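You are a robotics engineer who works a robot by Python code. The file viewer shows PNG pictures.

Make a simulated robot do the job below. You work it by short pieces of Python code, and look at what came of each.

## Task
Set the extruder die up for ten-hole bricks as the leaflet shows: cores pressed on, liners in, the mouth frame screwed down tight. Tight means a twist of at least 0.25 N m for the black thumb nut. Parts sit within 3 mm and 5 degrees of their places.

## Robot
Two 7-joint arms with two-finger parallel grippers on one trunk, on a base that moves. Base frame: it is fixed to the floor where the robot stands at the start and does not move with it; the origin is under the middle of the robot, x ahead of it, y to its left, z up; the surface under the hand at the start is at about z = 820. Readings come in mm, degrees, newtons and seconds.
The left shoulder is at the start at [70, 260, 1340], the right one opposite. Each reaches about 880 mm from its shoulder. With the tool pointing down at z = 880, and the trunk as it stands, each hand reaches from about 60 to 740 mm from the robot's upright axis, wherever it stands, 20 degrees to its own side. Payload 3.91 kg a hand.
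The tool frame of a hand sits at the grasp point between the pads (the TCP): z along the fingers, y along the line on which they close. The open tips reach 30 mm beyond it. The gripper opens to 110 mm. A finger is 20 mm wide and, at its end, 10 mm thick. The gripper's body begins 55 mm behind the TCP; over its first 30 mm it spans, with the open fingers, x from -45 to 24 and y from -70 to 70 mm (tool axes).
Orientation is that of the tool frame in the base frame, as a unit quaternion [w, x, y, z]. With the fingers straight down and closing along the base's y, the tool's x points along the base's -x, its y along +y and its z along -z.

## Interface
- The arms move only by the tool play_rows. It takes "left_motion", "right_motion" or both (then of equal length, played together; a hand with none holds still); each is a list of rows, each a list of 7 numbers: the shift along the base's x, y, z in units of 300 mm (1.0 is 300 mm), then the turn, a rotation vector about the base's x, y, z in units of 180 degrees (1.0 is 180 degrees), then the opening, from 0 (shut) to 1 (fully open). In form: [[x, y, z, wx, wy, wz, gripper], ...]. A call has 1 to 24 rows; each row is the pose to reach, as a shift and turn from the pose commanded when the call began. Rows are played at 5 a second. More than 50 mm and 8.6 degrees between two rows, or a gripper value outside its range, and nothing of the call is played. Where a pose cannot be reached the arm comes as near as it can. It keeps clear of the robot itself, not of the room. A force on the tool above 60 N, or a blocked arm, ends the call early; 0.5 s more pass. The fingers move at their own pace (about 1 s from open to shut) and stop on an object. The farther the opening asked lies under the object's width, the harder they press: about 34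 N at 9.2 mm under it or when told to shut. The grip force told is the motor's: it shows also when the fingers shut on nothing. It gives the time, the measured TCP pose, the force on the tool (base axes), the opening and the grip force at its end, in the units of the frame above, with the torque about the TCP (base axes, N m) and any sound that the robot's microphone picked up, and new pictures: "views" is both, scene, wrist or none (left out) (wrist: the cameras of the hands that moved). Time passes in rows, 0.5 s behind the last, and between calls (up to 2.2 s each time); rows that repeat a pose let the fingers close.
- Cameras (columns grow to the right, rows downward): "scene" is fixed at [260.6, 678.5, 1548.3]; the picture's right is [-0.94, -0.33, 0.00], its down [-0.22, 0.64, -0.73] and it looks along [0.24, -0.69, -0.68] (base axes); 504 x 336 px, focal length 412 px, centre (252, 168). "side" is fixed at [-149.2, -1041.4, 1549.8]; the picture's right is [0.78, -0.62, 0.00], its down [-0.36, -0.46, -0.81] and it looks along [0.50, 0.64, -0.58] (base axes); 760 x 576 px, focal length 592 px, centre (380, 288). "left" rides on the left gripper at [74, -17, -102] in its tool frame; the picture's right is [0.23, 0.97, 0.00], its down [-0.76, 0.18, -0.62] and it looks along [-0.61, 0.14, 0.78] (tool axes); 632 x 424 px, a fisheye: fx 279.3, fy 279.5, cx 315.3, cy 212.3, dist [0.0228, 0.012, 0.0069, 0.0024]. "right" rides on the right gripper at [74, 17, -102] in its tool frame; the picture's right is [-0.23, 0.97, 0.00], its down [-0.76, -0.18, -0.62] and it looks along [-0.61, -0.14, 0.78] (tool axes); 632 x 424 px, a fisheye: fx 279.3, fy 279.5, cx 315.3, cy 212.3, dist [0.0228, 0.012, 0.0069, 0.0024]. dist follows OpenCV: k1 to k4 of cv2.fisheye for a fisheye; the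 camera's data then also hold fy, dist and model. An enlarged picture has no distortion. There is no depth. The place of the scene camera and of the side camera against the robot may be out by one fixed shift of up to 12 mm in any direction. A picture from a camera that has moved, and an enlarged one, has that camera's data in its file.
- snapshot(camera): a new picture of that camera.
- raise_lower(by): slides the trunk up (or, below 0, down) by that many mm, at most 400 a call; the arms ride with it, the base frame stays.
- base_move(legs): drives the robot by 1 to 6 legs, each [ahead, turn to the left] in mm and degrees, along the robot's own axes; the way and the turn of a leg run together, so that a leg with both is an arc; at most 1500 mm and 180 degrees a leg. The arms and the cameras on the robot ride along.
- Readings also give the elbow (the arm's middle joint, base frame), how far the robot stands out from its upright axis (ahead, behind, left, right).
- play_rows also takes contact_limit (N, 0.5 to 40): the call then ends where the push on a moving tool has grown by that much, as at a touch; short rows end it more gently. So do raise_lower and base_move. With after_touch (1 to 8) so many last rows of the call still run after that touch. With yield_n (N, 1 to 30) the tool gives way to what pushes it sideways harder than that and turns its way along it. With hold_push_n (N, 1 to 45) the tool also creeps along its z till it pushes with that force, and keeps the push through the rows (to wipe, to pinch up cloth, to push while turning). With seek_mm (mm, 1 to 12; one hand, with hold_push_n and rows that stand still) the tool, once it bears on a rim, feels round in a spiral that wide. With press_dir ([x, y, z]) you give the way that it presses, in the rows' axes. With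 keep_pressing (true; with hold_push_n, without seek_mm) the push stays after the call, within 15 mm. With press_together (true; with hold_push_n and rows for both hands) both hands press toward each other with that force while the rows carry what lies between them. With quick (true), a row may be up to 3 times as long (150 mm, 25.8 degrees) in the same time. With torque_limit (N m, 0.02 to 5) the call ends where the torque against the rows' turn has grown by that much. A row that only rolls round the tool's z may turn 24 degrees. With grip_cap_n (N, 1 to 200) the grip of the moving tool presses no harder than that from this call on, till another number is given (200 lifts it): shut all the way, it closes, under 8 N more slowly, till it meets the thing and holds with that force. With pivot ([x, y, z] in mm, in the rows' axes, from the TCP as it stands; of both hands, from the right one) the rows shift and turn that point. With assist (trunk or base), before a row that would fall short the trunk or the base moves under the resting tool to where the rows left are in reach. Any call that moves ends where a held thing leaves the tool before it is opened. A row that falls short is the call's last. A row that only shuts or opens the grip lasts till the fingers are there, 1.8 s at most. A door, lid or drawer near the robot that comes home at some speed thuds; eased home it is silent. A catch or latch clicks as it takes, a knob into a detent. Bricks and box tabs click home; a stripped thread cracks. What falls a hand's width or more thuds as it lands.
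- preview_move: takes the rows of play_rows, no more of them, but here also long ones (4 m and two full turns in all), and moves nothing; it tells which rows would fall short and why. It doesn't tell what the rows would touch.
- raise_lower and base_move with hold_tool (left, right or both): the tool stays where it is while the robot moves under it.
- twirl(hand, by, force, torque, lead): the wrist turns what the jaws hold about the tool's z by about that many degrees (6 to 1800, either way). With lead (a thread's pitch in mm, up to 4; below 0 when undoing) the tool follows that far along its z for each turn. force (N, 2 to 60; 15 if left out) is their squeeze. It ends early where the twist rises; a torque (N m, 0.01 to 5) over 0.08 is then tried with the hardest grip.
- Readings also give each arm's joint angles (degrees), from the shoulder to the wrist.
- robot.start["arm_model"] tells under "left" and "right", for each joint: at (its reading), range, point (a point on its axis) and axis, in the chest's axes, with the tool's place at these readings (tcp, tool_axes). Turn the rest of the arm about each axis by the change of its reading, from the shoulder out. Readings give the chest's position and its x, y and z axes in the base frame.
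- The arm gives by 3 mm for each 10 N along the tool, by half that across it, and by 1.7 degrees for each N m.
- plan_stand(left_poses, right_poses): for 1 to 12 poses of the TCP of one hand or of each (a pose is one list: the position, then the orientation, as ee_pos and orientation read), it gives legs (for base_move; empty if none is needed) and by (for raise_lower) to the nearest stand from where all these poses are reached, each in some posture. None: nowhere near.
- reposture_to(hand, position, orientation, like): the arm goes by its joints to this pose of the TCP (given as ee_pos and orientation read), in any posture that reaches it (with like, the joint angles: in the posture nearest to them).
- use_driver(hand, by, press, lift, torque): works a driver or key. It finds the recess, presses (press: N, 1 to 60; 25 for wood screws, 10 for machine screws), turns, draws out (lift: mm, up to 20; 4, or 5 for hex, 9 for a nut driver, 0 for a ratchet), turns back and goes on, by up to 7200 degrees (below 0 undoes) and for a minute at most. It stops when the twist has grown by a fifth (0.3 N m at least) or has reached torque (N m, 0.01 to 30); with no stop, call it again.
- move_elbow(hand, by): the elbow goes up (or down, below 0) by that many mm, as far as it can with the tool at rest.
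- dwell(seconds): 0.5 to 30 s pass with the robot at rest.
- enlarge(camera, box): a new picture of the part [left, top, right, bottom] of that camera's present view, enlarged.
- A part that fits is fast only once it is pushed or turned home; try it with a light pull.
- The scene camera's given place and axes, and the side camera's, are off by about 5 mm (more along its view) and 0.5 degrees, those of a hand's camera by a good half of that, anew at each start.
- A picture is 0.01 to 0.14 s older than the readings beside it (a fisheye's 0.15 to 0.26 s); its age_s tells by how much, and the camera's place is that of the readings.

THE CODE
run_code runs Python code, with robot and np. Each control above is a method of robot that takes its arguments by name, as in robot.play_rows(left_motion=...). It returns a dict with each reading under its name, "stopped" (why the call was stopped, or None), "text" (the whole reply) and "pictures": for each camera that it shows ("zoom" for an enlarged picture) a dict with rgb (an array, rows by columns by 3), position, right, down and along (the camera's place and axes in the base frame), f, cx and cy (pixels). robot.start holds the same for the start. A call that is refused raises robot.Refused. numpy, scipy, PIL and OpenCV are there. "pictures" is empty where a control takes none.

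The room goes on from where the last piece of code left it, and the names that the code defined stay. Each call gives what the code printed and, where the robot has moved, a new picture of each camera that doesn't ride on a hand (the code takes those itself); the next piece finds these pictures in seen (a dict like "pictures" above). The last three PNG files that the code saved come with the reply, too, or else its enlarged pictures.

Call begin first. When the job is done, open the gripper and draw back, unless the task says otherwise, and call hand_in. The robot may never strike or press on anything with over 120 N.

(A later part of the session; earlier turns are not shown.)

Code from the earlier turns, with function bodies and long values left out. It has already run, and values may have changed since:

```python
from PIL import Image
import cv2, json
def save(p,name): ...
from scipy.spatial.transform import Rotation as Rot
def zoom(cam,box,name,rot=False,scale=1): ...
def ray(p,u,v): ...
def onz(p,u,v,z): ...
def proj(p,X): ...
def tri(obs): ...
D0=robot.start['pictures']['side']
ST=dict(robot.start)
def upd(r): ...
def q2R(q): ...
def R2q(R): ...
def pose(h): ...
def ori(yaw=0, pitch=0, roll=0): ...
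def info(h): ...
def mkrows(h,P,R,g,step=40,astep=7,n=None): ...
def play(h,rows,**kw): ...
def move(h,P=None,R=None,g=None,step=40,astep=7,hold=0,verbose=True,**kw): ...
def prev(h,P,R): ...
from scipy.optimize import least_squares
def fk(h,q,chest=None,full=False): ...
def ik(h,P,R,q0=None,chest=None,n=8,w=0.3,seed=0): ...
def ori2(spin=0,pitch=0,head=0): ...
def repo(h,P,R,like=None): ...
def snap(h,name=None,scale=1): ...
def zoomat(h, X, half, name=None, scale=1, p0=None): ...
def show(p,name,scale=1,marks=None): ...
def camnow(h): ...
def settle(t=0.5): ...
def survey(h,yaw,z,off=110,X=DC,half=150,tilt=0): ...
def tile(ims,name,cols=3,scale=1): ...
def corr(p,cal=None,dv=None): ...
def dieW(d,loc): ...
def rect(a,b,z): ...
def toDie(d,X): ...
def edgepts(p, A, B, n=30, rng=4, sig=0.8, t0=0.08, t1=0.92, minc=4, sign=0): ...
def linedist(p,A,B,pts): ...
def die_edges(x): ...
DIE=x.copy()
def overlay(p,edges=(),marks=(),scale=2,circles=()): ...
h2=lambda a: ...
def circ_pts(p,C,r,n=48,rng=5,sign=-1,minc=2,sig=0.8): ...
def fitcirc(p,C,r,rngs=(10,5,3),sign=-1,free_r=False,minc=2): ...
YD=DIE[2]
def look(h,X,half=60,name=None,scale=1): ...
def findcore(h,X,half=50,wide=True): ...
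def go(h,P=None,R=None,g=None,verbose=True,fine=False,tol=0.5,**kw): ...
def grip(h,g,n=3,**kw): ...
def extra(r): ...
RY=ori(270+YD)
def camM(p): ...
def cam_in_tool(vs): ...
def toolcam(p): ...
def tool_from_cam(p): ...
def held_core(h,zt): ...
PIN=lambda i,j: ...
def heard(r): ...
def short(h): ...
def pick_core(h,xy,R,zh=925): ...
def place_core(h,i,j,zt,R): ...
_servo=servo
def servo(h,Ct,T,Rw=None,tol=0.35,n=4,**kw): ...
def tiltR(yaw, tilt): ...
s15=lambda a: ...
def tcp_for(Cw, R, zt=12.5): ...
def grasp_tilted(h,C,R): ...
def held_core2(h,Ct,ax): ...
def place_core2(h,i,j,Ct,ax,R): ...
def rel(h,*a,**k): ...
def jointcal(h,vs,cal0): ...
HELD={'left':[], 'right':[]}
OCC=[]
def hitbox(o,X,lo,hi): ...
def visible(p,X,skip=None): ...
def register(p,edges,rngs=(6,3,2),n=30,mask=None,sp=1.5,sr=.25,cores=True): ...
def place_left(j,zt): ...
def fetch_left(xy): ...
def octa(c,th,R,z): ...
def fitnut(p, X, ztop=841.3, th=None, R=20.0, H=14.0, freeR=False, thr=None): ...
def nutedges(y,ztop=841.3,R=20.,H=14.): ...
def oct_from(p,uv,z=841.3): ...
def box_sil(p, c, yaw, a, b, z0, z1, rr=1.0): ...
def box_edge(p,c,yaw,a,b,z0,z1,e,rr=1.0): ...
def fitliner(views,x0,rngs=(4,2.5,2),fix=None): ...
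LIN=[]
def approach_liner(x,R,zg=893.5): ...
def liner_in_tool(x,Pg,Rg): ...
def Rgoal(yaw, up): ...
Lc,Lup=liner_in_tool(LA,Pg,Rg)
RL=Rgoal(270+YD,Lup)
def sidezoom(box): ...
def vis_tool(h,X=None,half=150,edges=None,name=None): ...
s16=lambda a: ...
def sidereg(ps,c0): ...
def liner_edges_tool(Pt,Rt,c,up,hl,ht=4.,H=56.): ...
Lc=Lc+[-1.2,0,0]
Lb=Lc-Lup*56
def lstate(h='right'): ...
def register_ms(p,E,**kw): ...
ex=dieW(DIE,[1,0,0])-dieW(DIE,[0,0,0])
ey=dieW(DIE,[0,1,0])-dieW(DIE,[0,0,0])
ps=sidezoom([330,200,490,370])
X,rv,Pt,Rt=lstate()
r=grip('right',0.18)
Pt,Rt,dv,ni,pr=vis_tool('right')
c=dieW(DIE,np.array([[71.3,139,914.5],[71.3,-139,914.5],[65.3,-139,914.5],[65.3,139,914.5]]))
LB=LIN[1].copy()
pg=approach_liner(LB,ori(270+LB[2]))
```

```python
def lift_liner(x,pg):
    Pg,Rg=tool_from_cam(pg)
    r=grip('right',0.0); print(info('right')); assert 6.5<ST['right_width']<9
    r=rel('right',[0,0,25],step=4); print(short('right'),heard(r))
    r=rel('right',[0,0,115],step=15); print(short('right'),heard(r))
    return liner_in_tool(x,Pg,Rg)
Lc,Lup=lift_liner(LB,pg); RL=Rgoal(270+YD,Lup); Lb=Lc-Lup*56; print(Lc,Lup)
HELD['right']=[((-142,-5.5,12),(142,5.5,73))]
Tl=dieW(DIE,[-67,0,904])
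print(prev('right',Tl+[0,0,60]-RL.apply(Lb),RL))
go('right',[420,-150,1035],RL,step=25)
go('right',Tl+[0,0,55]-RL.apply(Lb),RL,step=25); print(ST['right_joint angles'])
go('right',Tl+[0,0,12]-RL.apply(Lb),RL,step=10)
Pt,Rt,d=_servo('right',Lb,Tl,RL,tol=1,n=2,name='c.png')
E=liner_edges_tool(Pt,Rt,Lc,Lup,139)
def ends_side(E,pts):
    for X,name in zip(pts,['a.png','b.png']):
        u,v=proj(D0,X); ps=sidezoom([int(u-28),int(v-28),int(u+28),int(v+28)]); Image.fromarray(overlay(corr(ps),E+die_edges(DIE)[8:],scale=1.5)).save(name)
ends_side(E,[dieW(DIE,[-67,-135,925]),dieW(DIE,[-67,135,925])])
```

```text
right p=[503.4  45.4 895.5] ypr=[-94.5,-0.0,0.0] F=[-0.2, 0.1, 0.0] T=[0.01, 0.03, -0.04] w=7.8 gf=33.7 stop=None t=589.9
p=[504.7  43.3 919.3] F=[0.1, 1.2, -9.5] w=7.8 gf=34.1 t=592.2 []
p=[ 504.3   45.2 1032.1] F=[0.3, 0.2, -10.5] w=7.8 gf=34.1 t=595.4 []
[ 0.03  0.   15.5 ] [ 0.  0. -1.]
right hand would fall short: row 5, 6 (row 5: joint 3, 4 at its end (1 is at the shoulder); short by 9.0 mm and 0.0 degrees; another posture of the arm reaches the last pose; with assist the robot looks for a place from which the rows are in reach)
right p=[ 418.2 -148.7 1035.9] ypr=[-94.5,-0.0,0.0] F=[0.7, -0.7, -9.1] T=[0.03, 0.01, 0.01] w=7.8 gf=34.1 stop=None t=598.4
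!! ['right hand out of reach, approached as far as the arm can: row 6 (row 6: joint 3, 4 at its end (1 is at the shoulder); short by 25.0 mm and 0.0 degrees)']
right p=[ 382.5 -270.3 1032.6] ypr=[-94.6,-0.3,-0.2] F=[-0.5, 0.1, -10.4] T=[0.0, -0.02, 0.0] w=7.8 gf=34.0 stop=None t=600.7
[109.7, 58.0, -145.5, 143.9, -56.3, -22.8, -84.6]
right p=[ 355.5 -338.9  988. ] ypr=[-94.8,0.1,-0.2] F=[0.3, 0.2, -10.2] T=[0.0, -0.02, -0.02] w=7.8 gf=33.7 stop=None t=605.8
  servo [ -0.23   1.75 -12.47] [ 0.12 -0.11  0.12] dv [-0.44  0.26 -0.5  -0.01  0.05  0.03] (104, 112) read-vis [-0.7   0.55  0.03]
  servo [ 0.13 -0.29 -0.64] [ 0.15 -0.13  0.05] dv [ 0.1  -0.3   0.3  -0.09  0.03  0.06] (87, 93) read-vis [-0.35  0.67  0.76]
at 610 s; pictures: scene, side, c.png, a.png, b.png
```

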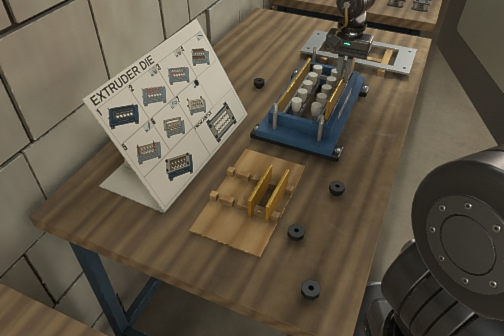

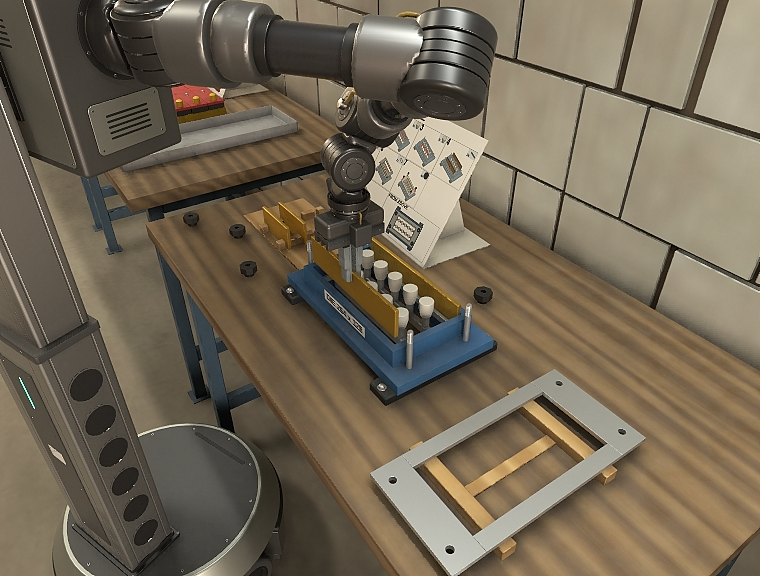

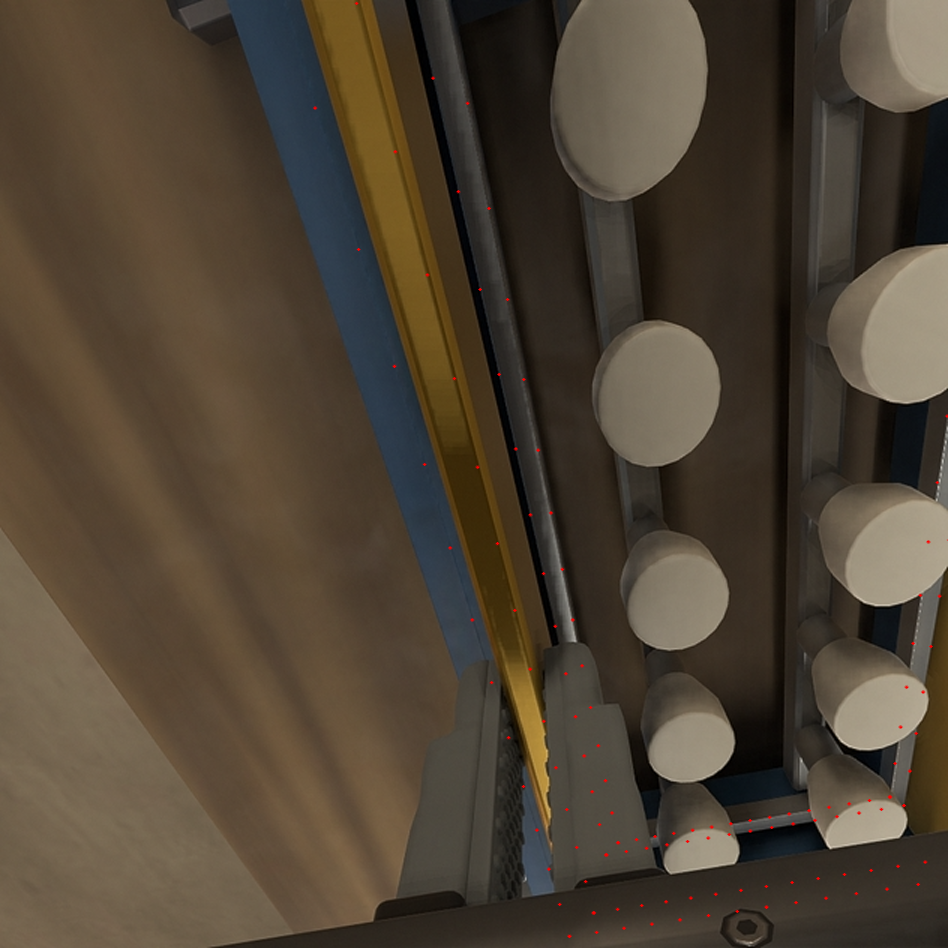

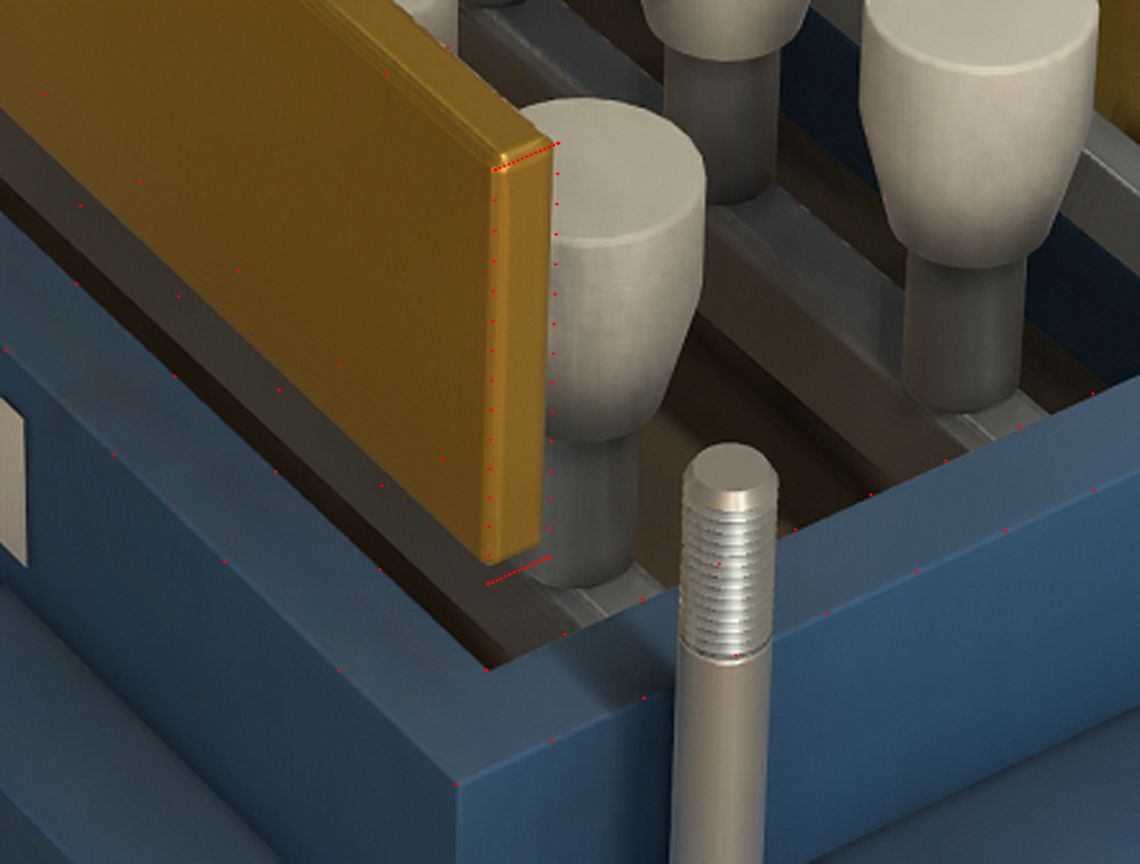

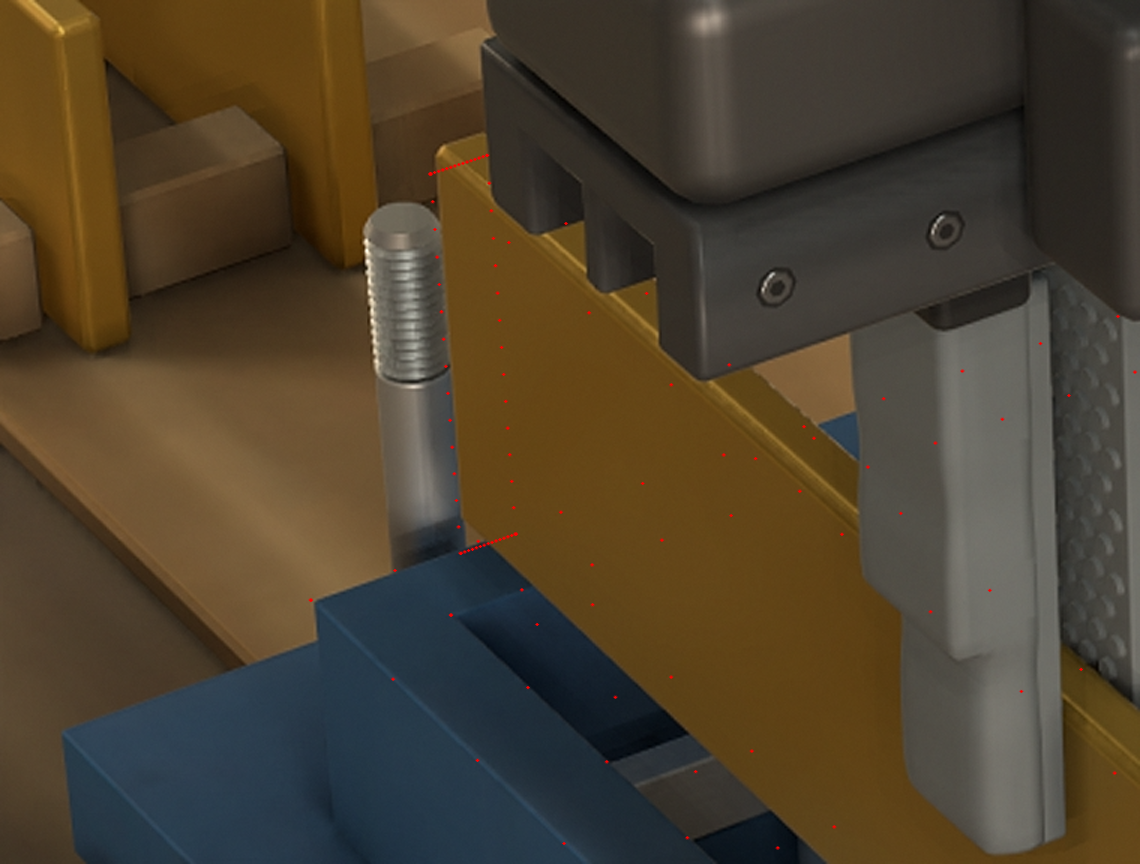

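```python
_go=go
def go(h,P=None,R=None,*a,**k):
    r=_go(h,P,R,*a,**k)
    if 'out of reach' in r['text'] or (r['stopped'] and 'contact_limit' not in k): raise RuntimeError('go fell short or stopped: '+str(r['stopped']))
    return r
r=rel('right',[0,0,-26],step=2,hold=0,contact_limit=4); print(r['stopped'],heard(r)); settle()
X,rv,Pt,Rt=lstate()
assert not r['stopped']
r=rel('right',ex*(-68.4-X[0])+ey*np.clip(-X[1],-1,1)); X,rv,Pt,Rt=lstate()
r=rel('right',[0,0,-30],step=2,hold=0,contact_limit=7); print(r['stopped'],heard(r)); settle()
X,rv,Pt,Rt=lstate()
ps=sidezoom([290,220,450,390]); show(ps,'b.png',1.6)
```

```text
stopped in row 13 (right hand): the force on the tool changed by as much as was asked; the commanded pose now lies on the row's line, as far along as the tool got []
 liner at [-66.1    1.6  881.57] rv [-0.01  0.06  0.15] (49, 58) F [0.2, 0.2, -11.1] T [-0.01, 0.0, -0.02]
Traceback (most recent call last):
  File "code65", line 8, in <module>
    assert not r['stopped']
           ^^^^^^^^^^^^^^^^
AssertionError
at 614 s; pictures: scene, side, 1059_zoom.png
```

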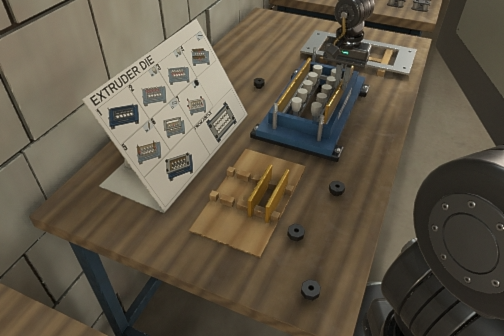

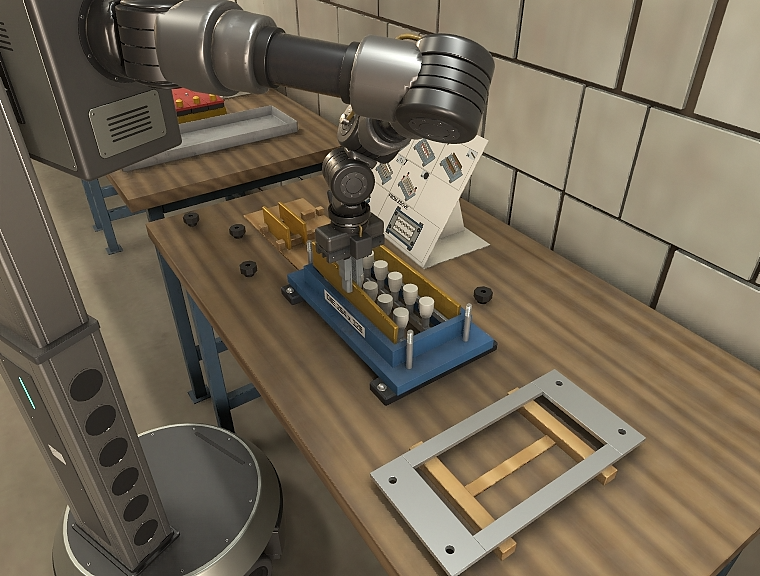

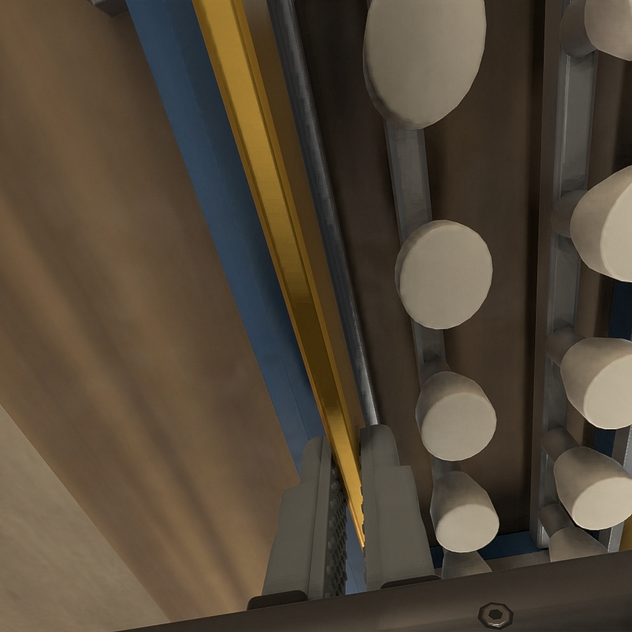

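```python
E=liner_edges_tool(Pt,Rt,Lc,Lup,139)
ends_side(E,[dieW(DIE,[-67,-135,910]),dieW(DIE,[-67,135,910])])
zoom('scene',[295,70,355,150],'c.png',scale=2)
```

```text
at 614 s; pictures: a.png, b.png, c.png
```

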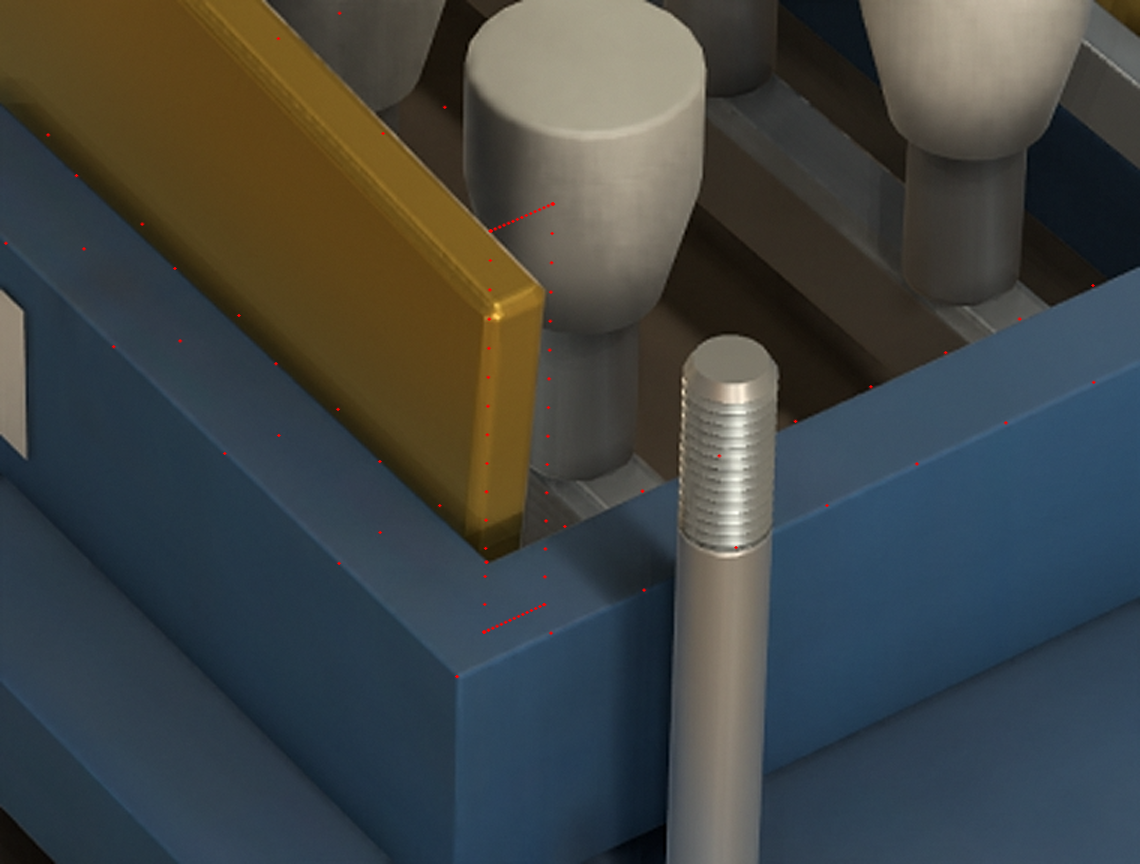

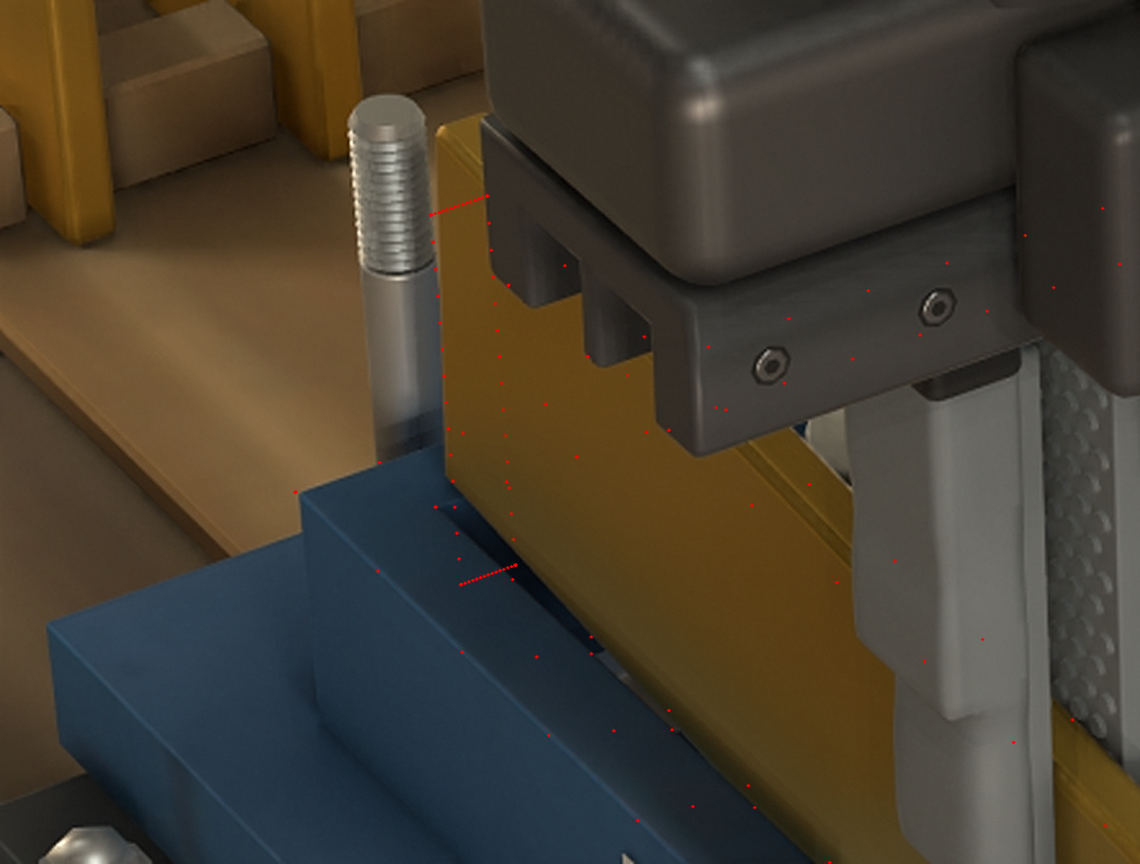

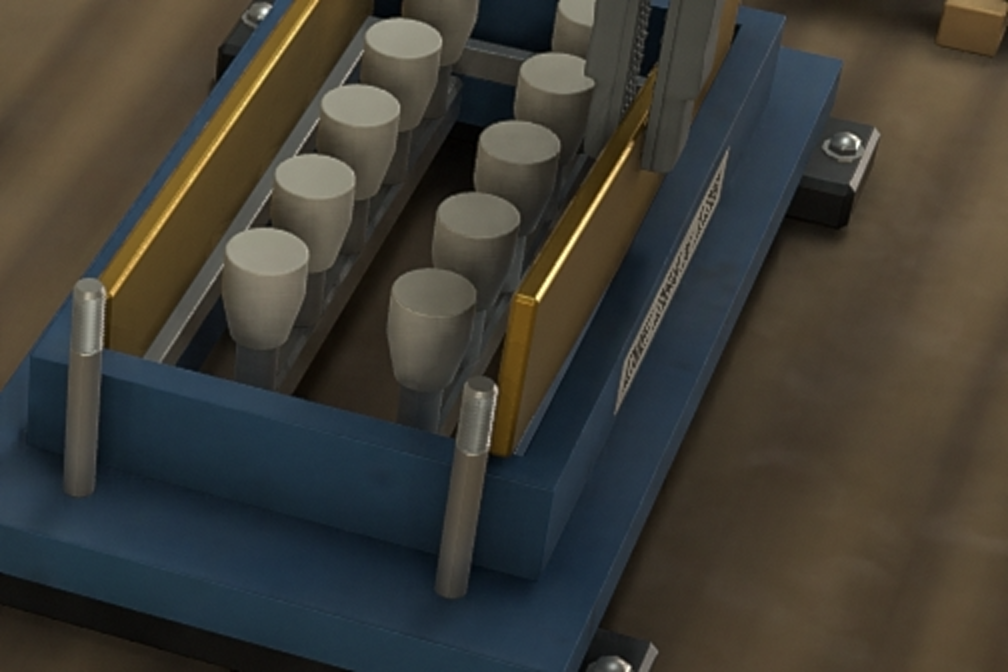

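```python
def lin_world(x,y,z,tilt,yaw=0):
    # liner frame: origin bottom centre (die coords), long axis along die y (yaw=0), tilt>0 lifts the + end
    R=Rot.from_euler('z',DIE[2]+yaw,degrees=True)*Rot.from_euler('x',tilt,degrees=True); return dieW(DIE,[x,y,z]),R
def rb_edges(p,O,R,hl,ht=4.,H=56.,rr=1.0):
    q=dict(p); q['position']=R.inv().apply(p['position']-O); out=[]
    for e in box_sil(q,[0,0],0,ht,hl,0,H):
        A,B=box_edge(q,[0,0],0,ht,hl,0,H,e,rr); out.append((e,O+R.apply(A),O+R.apply(B)))
    return out
def yellow(p):
    im=np.asarray(p['rgb']).astype(float); q=dict(p); q.pop('_g',None); return q
def fit_side(x,g0,hl=139,yaw=0,boxes=None,free_len=False,name='a.png',rngs=(14,6,3),along=True):
    # g0: (s, z, tilt): s along the liner
    def frame(g): return lin_world(x,g[0],g[1],g[2],0) if yaw==0 else lin_world(g[0],x,g[1],g[2],yaw)
    O,R=frame(g0); uv=np.array([proj(D0,O+R.apply([0,s*hl,z])) for s in(-1,1) for z in(0,56)])
    lo=uv.min(0)-10; hi=uv.max(0)+10; ps=corr(sidezoom([int(lo[0]),int(lo[1]),int(hi[0]),int(hi[1])])); g=np.r_[g0,hl]
    for rng in rngs:
        O,R=frame(g); OB=[]
        for e,A,B in rb_edges(ps,O,R,g[3]):
            if e[0]==0: continue
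            pts=edgepts(ps,A,B,n=40 if e[0]==1 else 14,rng=rng,minc=4)
            if len(pts)>1:
                # keep points with brass on one side only
                a,b=proj(ps,A),proj(ps,B); d=(b-a)/np.linalg.norm(b-a); nr=np.array([-d[1],d[0]]); G=ps['_g']; ok=[]
                for u,v in pts:
                    c=[G[int(np.clip(v+s*nr[1],0,G.shape[0]-1)),int(np.clip(u+s*nr[0],0,G.shape[1]-1))] for s in(-4,4)]
                    ye=[(k[0]-k[2])/(k[0]+k[2]+1)>.45 for k in c]; ok.append(ye[0]!=ye[1])
                pts=pts[np.array(ok)]
                if len(pts)>1: OB.append((e,pts))
        def res(y):
            O,R=frame(y); ed={e:(A,B) for e,A,B in rb_edges(ps,O,R,y[3])}
            return np.r_[np.concatenate([linedist(ps,*ed[e],pts) for e,pts in OB]),(y[3]-hl)*(.3 if free_len else 30)]
        o=least_squares(res,g,loss='cauchy',f_scale=rng/5); g=o.x
    O,R=frame(g); im=overlay(ps,[(A,B) for e,A,B in rb_edges(ps,O,R,g[3])],scale=1.5)
    for e,pts in OB:
        for u,v in pts: cv2.circle(im,(int(u*1.5),int(v*1.5)),2,(0,255,0),-1)
    Image.fromarray(im).save(name)
    print(' side fit',g,[(e,len(pts)) for e,pts in OB]); return g
r=rel('right',[0,0,8],step=2); X,rv,Pt,Rt=lstate()
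g=fit_side(X[0],[X[1]+4,X[2]+1,5],free_len=True)
```

```text
liner at [-66.03   1.91 889.09] rv [0.1  0.   0.18] (49, 56) F [-0.1, 0.7, -10.6] T [0.0, 0.01, 0.01]
 side fit [  6.57 890.72   5.76 137.78] [((1, -1, -1), 22), ((1, 1, 1), 20), ((2, -1, 1), 14), ((2, 1, -1), 13)]
at 615 s; pictures: scene, side, a.png
```

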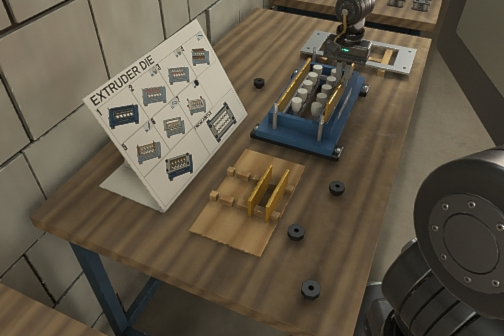

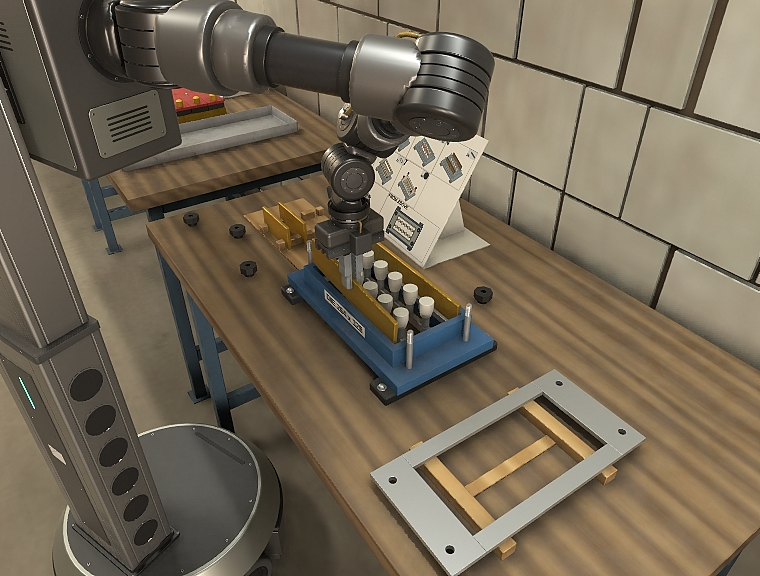

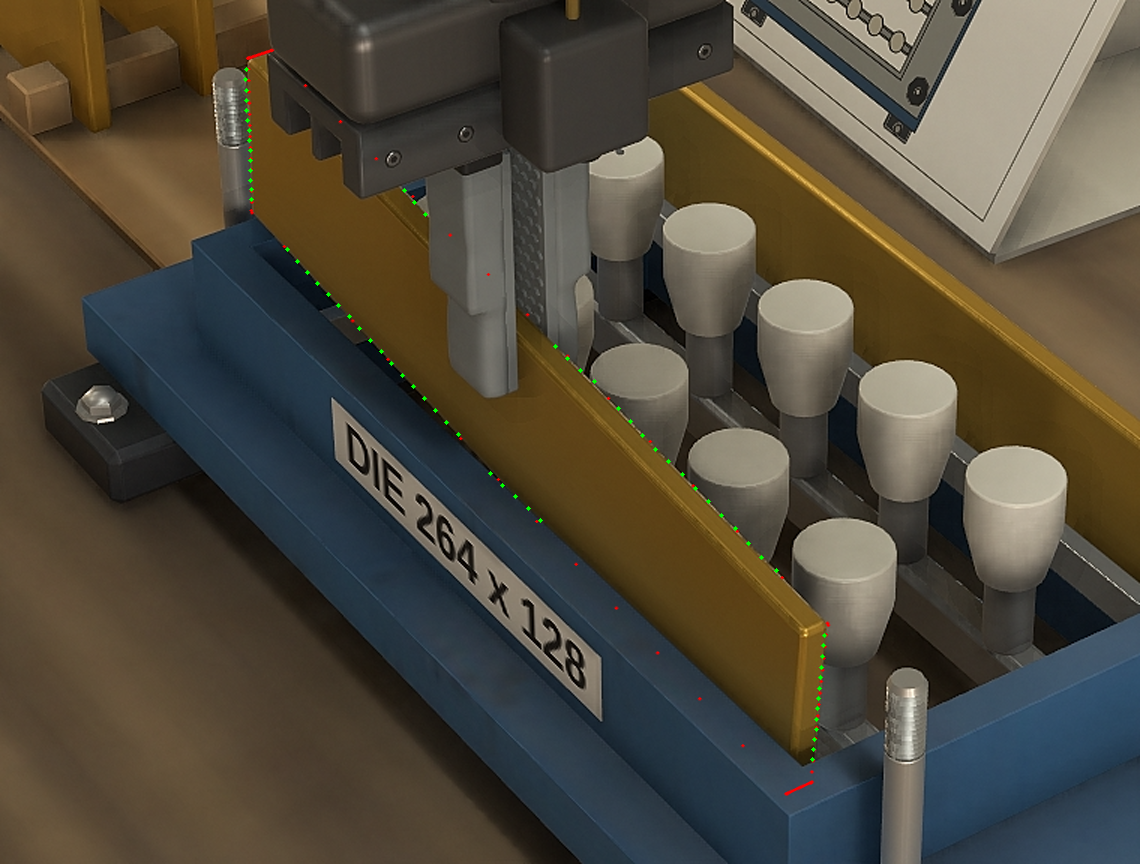

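```python
def update_inhand(X,g,Pt,Rt,yaw=0):
    global Lb,Lup,Lc
    O,R=lin_world(X[0],g[0],g[1],g[2]) if yaw==0 else lin_world(g[0],X[1],g[1],g[2],yaw)
    Lb=Rt.inv().apply(O-Pt); Lb[1]=0; Lup=Rt.inv().apply(R.apply([0,0,1.])); Lup[1]=0; Lup/=np.linalg.norm(Lup); Lc=Lb+Lup*56; print(' in hand',Lb,Lup)
def move_liner(Pt,Rt,Xd,tilt,yawtool,axis,**kw):
    Rw=Rot.from_rotvec(np.radians(tilt)*axis)*Rgoal(yawtool,Lup)
    Pn=dieW(DIE,Xd)-Rw.apply(Lb); rv=np.degrees((Rw*Rt.inv()).as_rotvec())
    n=int(max(2,np.linalg.norm(Pn-Pt)/2,np.linalg.norm(rv)/.7))
    r=rel('right',Pn-Pt,rv,n=n,**kw); print(' stop:',r['stopped'],heard(r)); 
    if r['stopped']: settle()
    return r
update_inhand(X,g,Pt,Rt); RL=Rgoal(270+YD,Lup); print(RL.apply(Lup))
HELD['right']=[((-142,-5.5,0),(142,5.5,85))]
r=move_liner(Pt,Rt,[-66.8,-0.3,893.5],2,270+YD,ex,contact_limit=4)
X,rv,Pt,Rt=lstate(); g=fit_side(X[0],[X[1],X[2],2],hl=138.5)
```

```text
in hand [ 4.67  0.   69.86] [-0.1   0.   -0.99]
[0. 0. 1.]
 stop: None []
 liner at [-66.51  -0.5  893.96] rv [-2.23 -0.1  -0.2 ] (57, 60) F [0.3, 0.0, -9.4] T [0.02, -0.01, -0.04]
 side fit [ -1.   894.02   1.74 138.51] [((1, -1, -1), 31), ((1, 1, 1), 24), ((2, -1, 1), 10), ((2, 1, -1), 14)]
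at 617 s; pictures: scene, side, a.png
```

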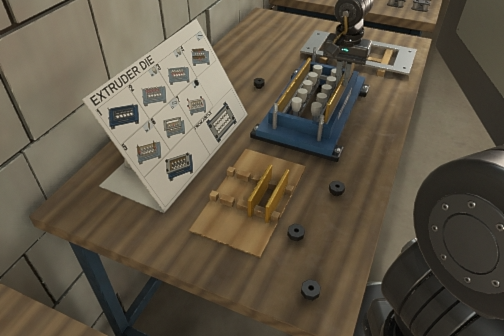

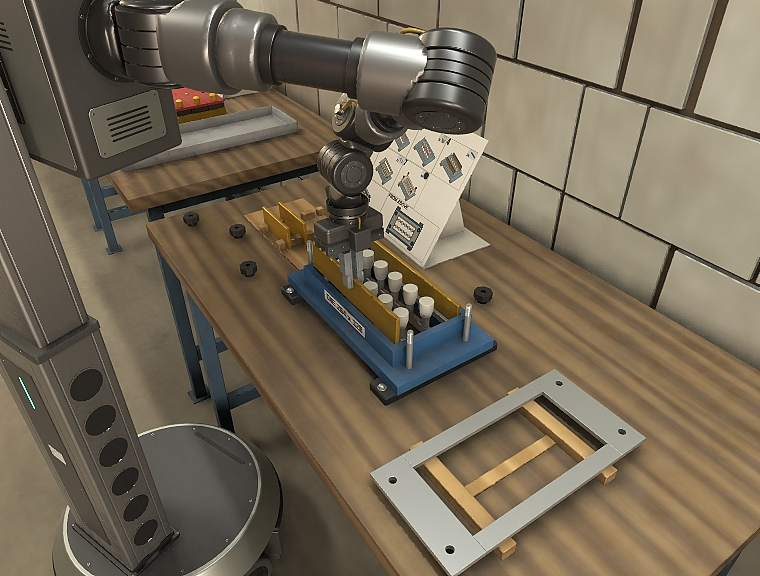

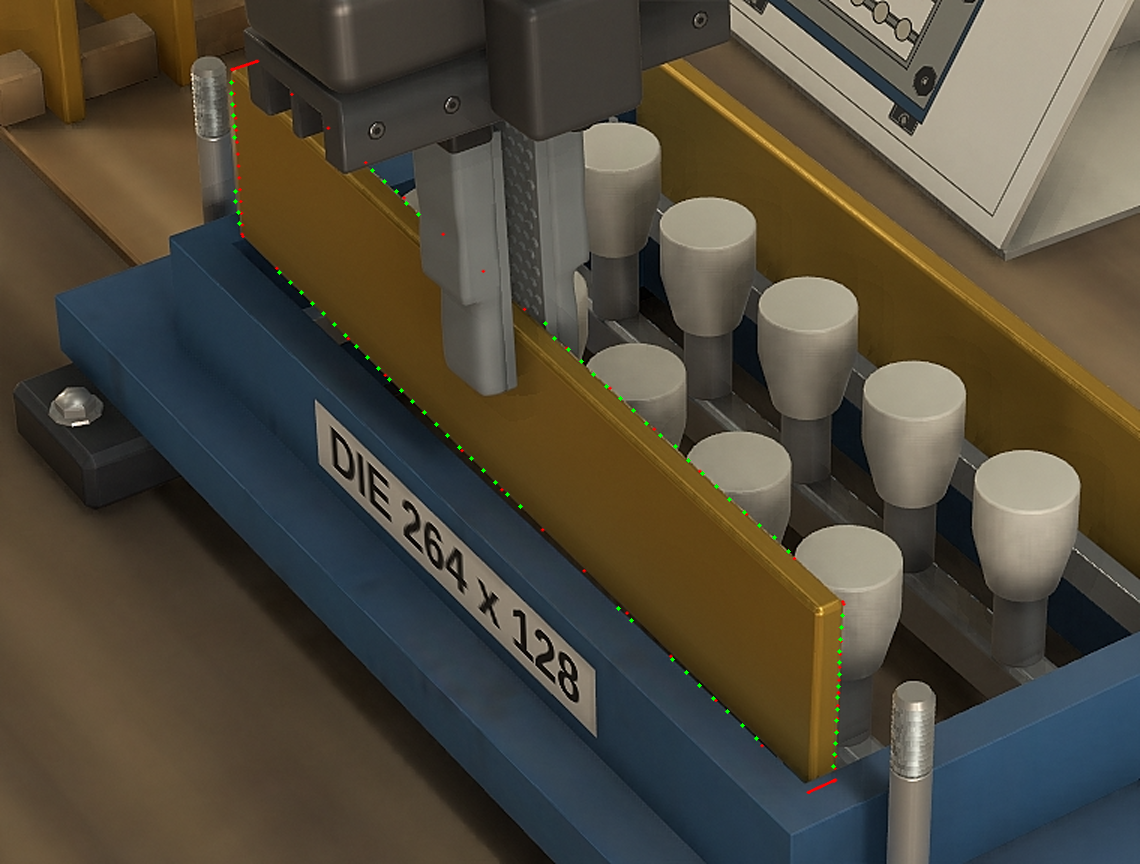

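```python
r=move_liner(Pt,Rt,[-67.0,-0.5,882],0.2,270+YD,ex,contact_limit=4)
X,rv,Pt,Rt=lstate(); g=fit_side(X[0],[X[1],X[2],0],hl=138.5)
```

```text
stop: stopped in row 4 (right hand): the force on the tool changed by as much as was asked; the commanded pose now lies on the row's line, as far along as the tool got []
 liner at [-67.37  -0.58 890.2 ] rv [-1.25 -0.07 -0.11] (55, 55) F [0.9, 1.8, -9.4] T [0.1, -0.03, 0.06]
 side fit [ -0.51 892.47   0.08 139.43] [((1, -1, -1), 40), ((2, -1, 1), 14), ((2, 1, -1), 14)]
at 619 s; pictures: scene, side, a.png
```

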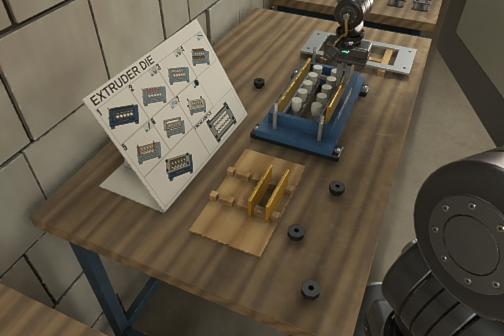

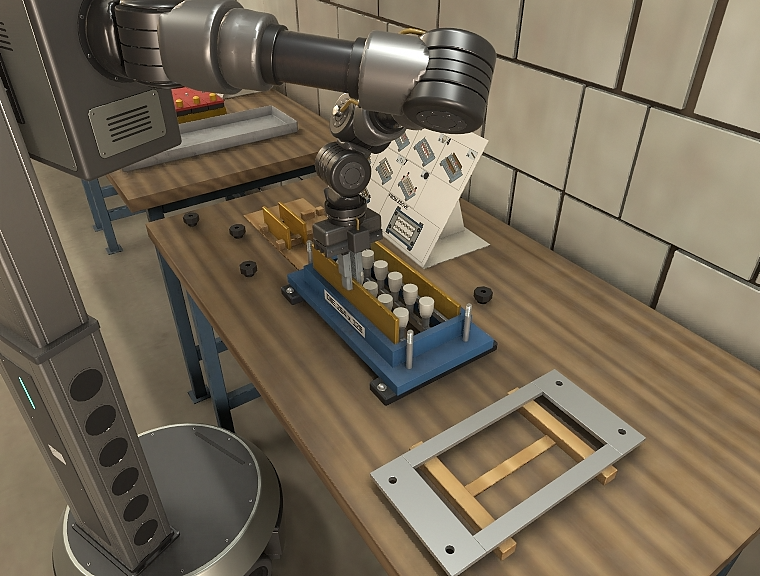

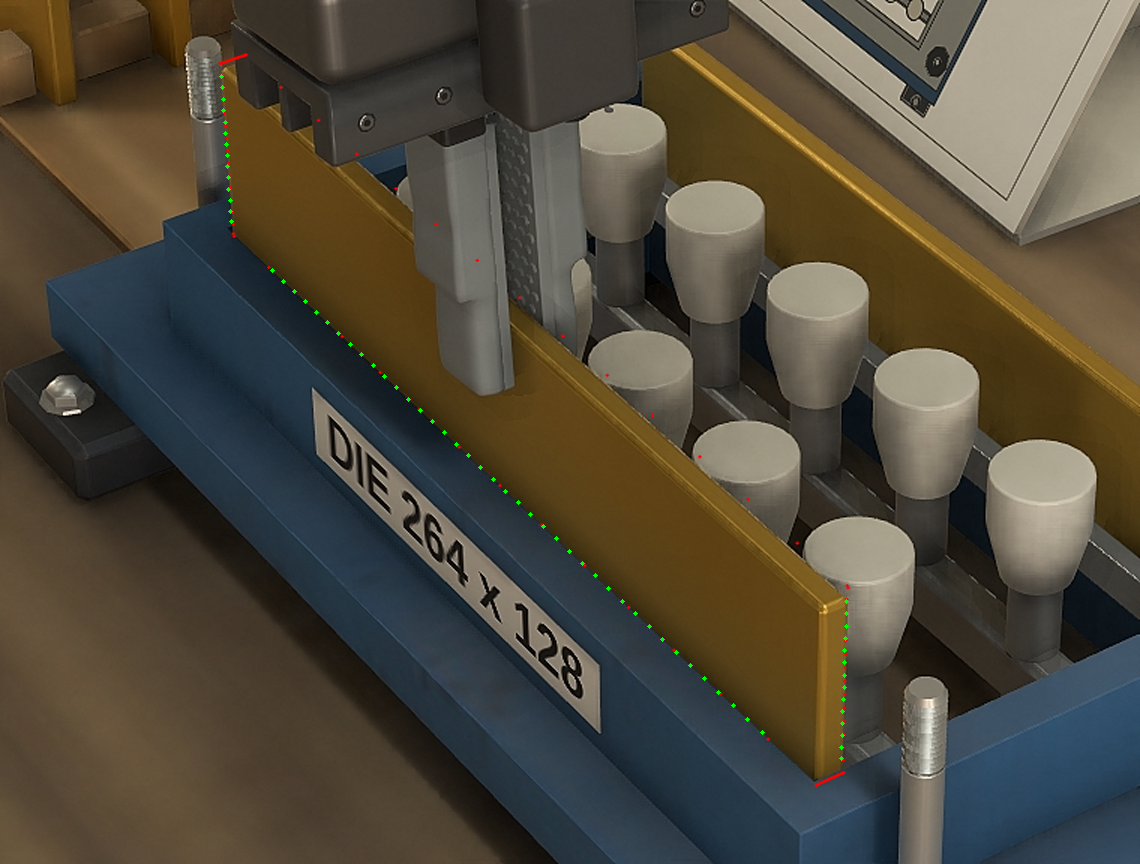

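```python
r=move_liner(Pt,Rt,[-67.6,0.1,878],0,270+YD,ex,contact_limit=6)
X,rv,Pt,Rt=lstate()
def show_liner(Pt,Rt,hl=139.5,name='a.png'):
    E=liner_edges_tool(Pt,Rt,Lc,Lup,hl); uv=np.array([proj(D0,A) for A,B in E]); lo=uv.min(0)-10; hi=uv.max(0)+10
    ps=corr(sidezoom([int(lo[0]),int(lo[1]),int(hi[0]),int(hi[1])])); Image.fromarray(overlay(ps,E,scale=1.5)).save(name)
show_liner(Pt,Rt)
```

```text
stop: None []
 liner at [-68.26  -0.06 877.69] rv [ 0.12  0.21 -0.29] (52, 63) F [0.6, -0.6, -10.7] T [0.03, -0.1, 0.02]
at 621 s; pictures: scene, side, a.png
```

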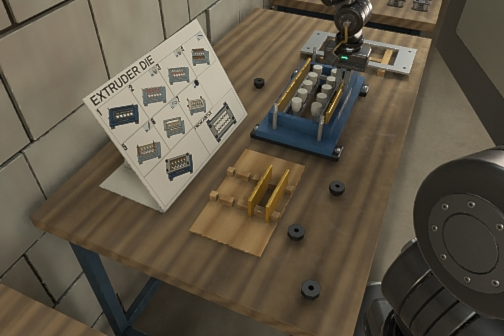

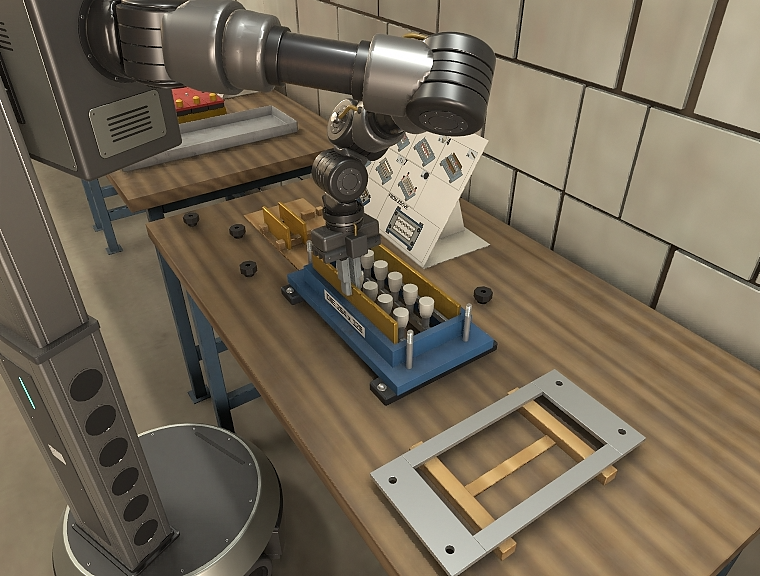

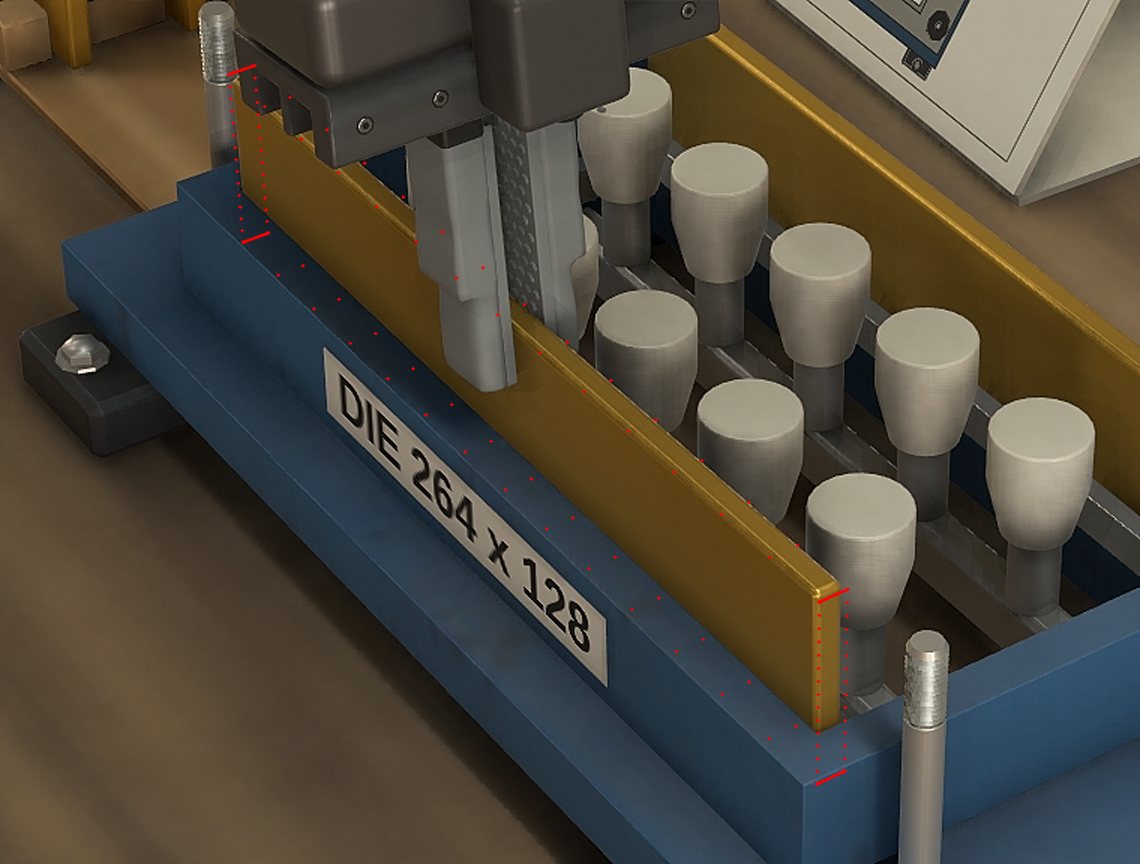

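```python
r=rel('right',[0,0,-25],step=2,hold=0,contact_limit=7); print(r['stopped'],heard(r)); settle()
X,rv,Pt,Rt=lstate(); show_liner(Pt,Rt)
if X[2]<859.5:
    r=rel('right',-ex*0.8+[0,0,-3.3],step=1); X,rv,Pt,Rt=lstate()
    r=grip('right',0.18); print(info('right'))
    rel('right',[0,0,30],step=6); rel('right',[0,0,30],step=15); HELD['right']=[]
    OCC.append(((-72.5,-140,858),(-63.5,140,915)))
    ps=sidezoom([295,215,475,375]); show(ps,'b.png',1.6)
```

```text
stopped in row 12 (right hand): the force on the tool changed by as much as was asked; the commanded pose now lies on the row's line, as far along as the tool got []
 liner at [-68.24   0.01 859.64] rv [-0.1  -0.08 -0.19] (30, 44) F [-0.3, -2.2, -8.7] T [0.11, -0.03, -0.04]
at 625 s; pictures: scene, side, a.png
```

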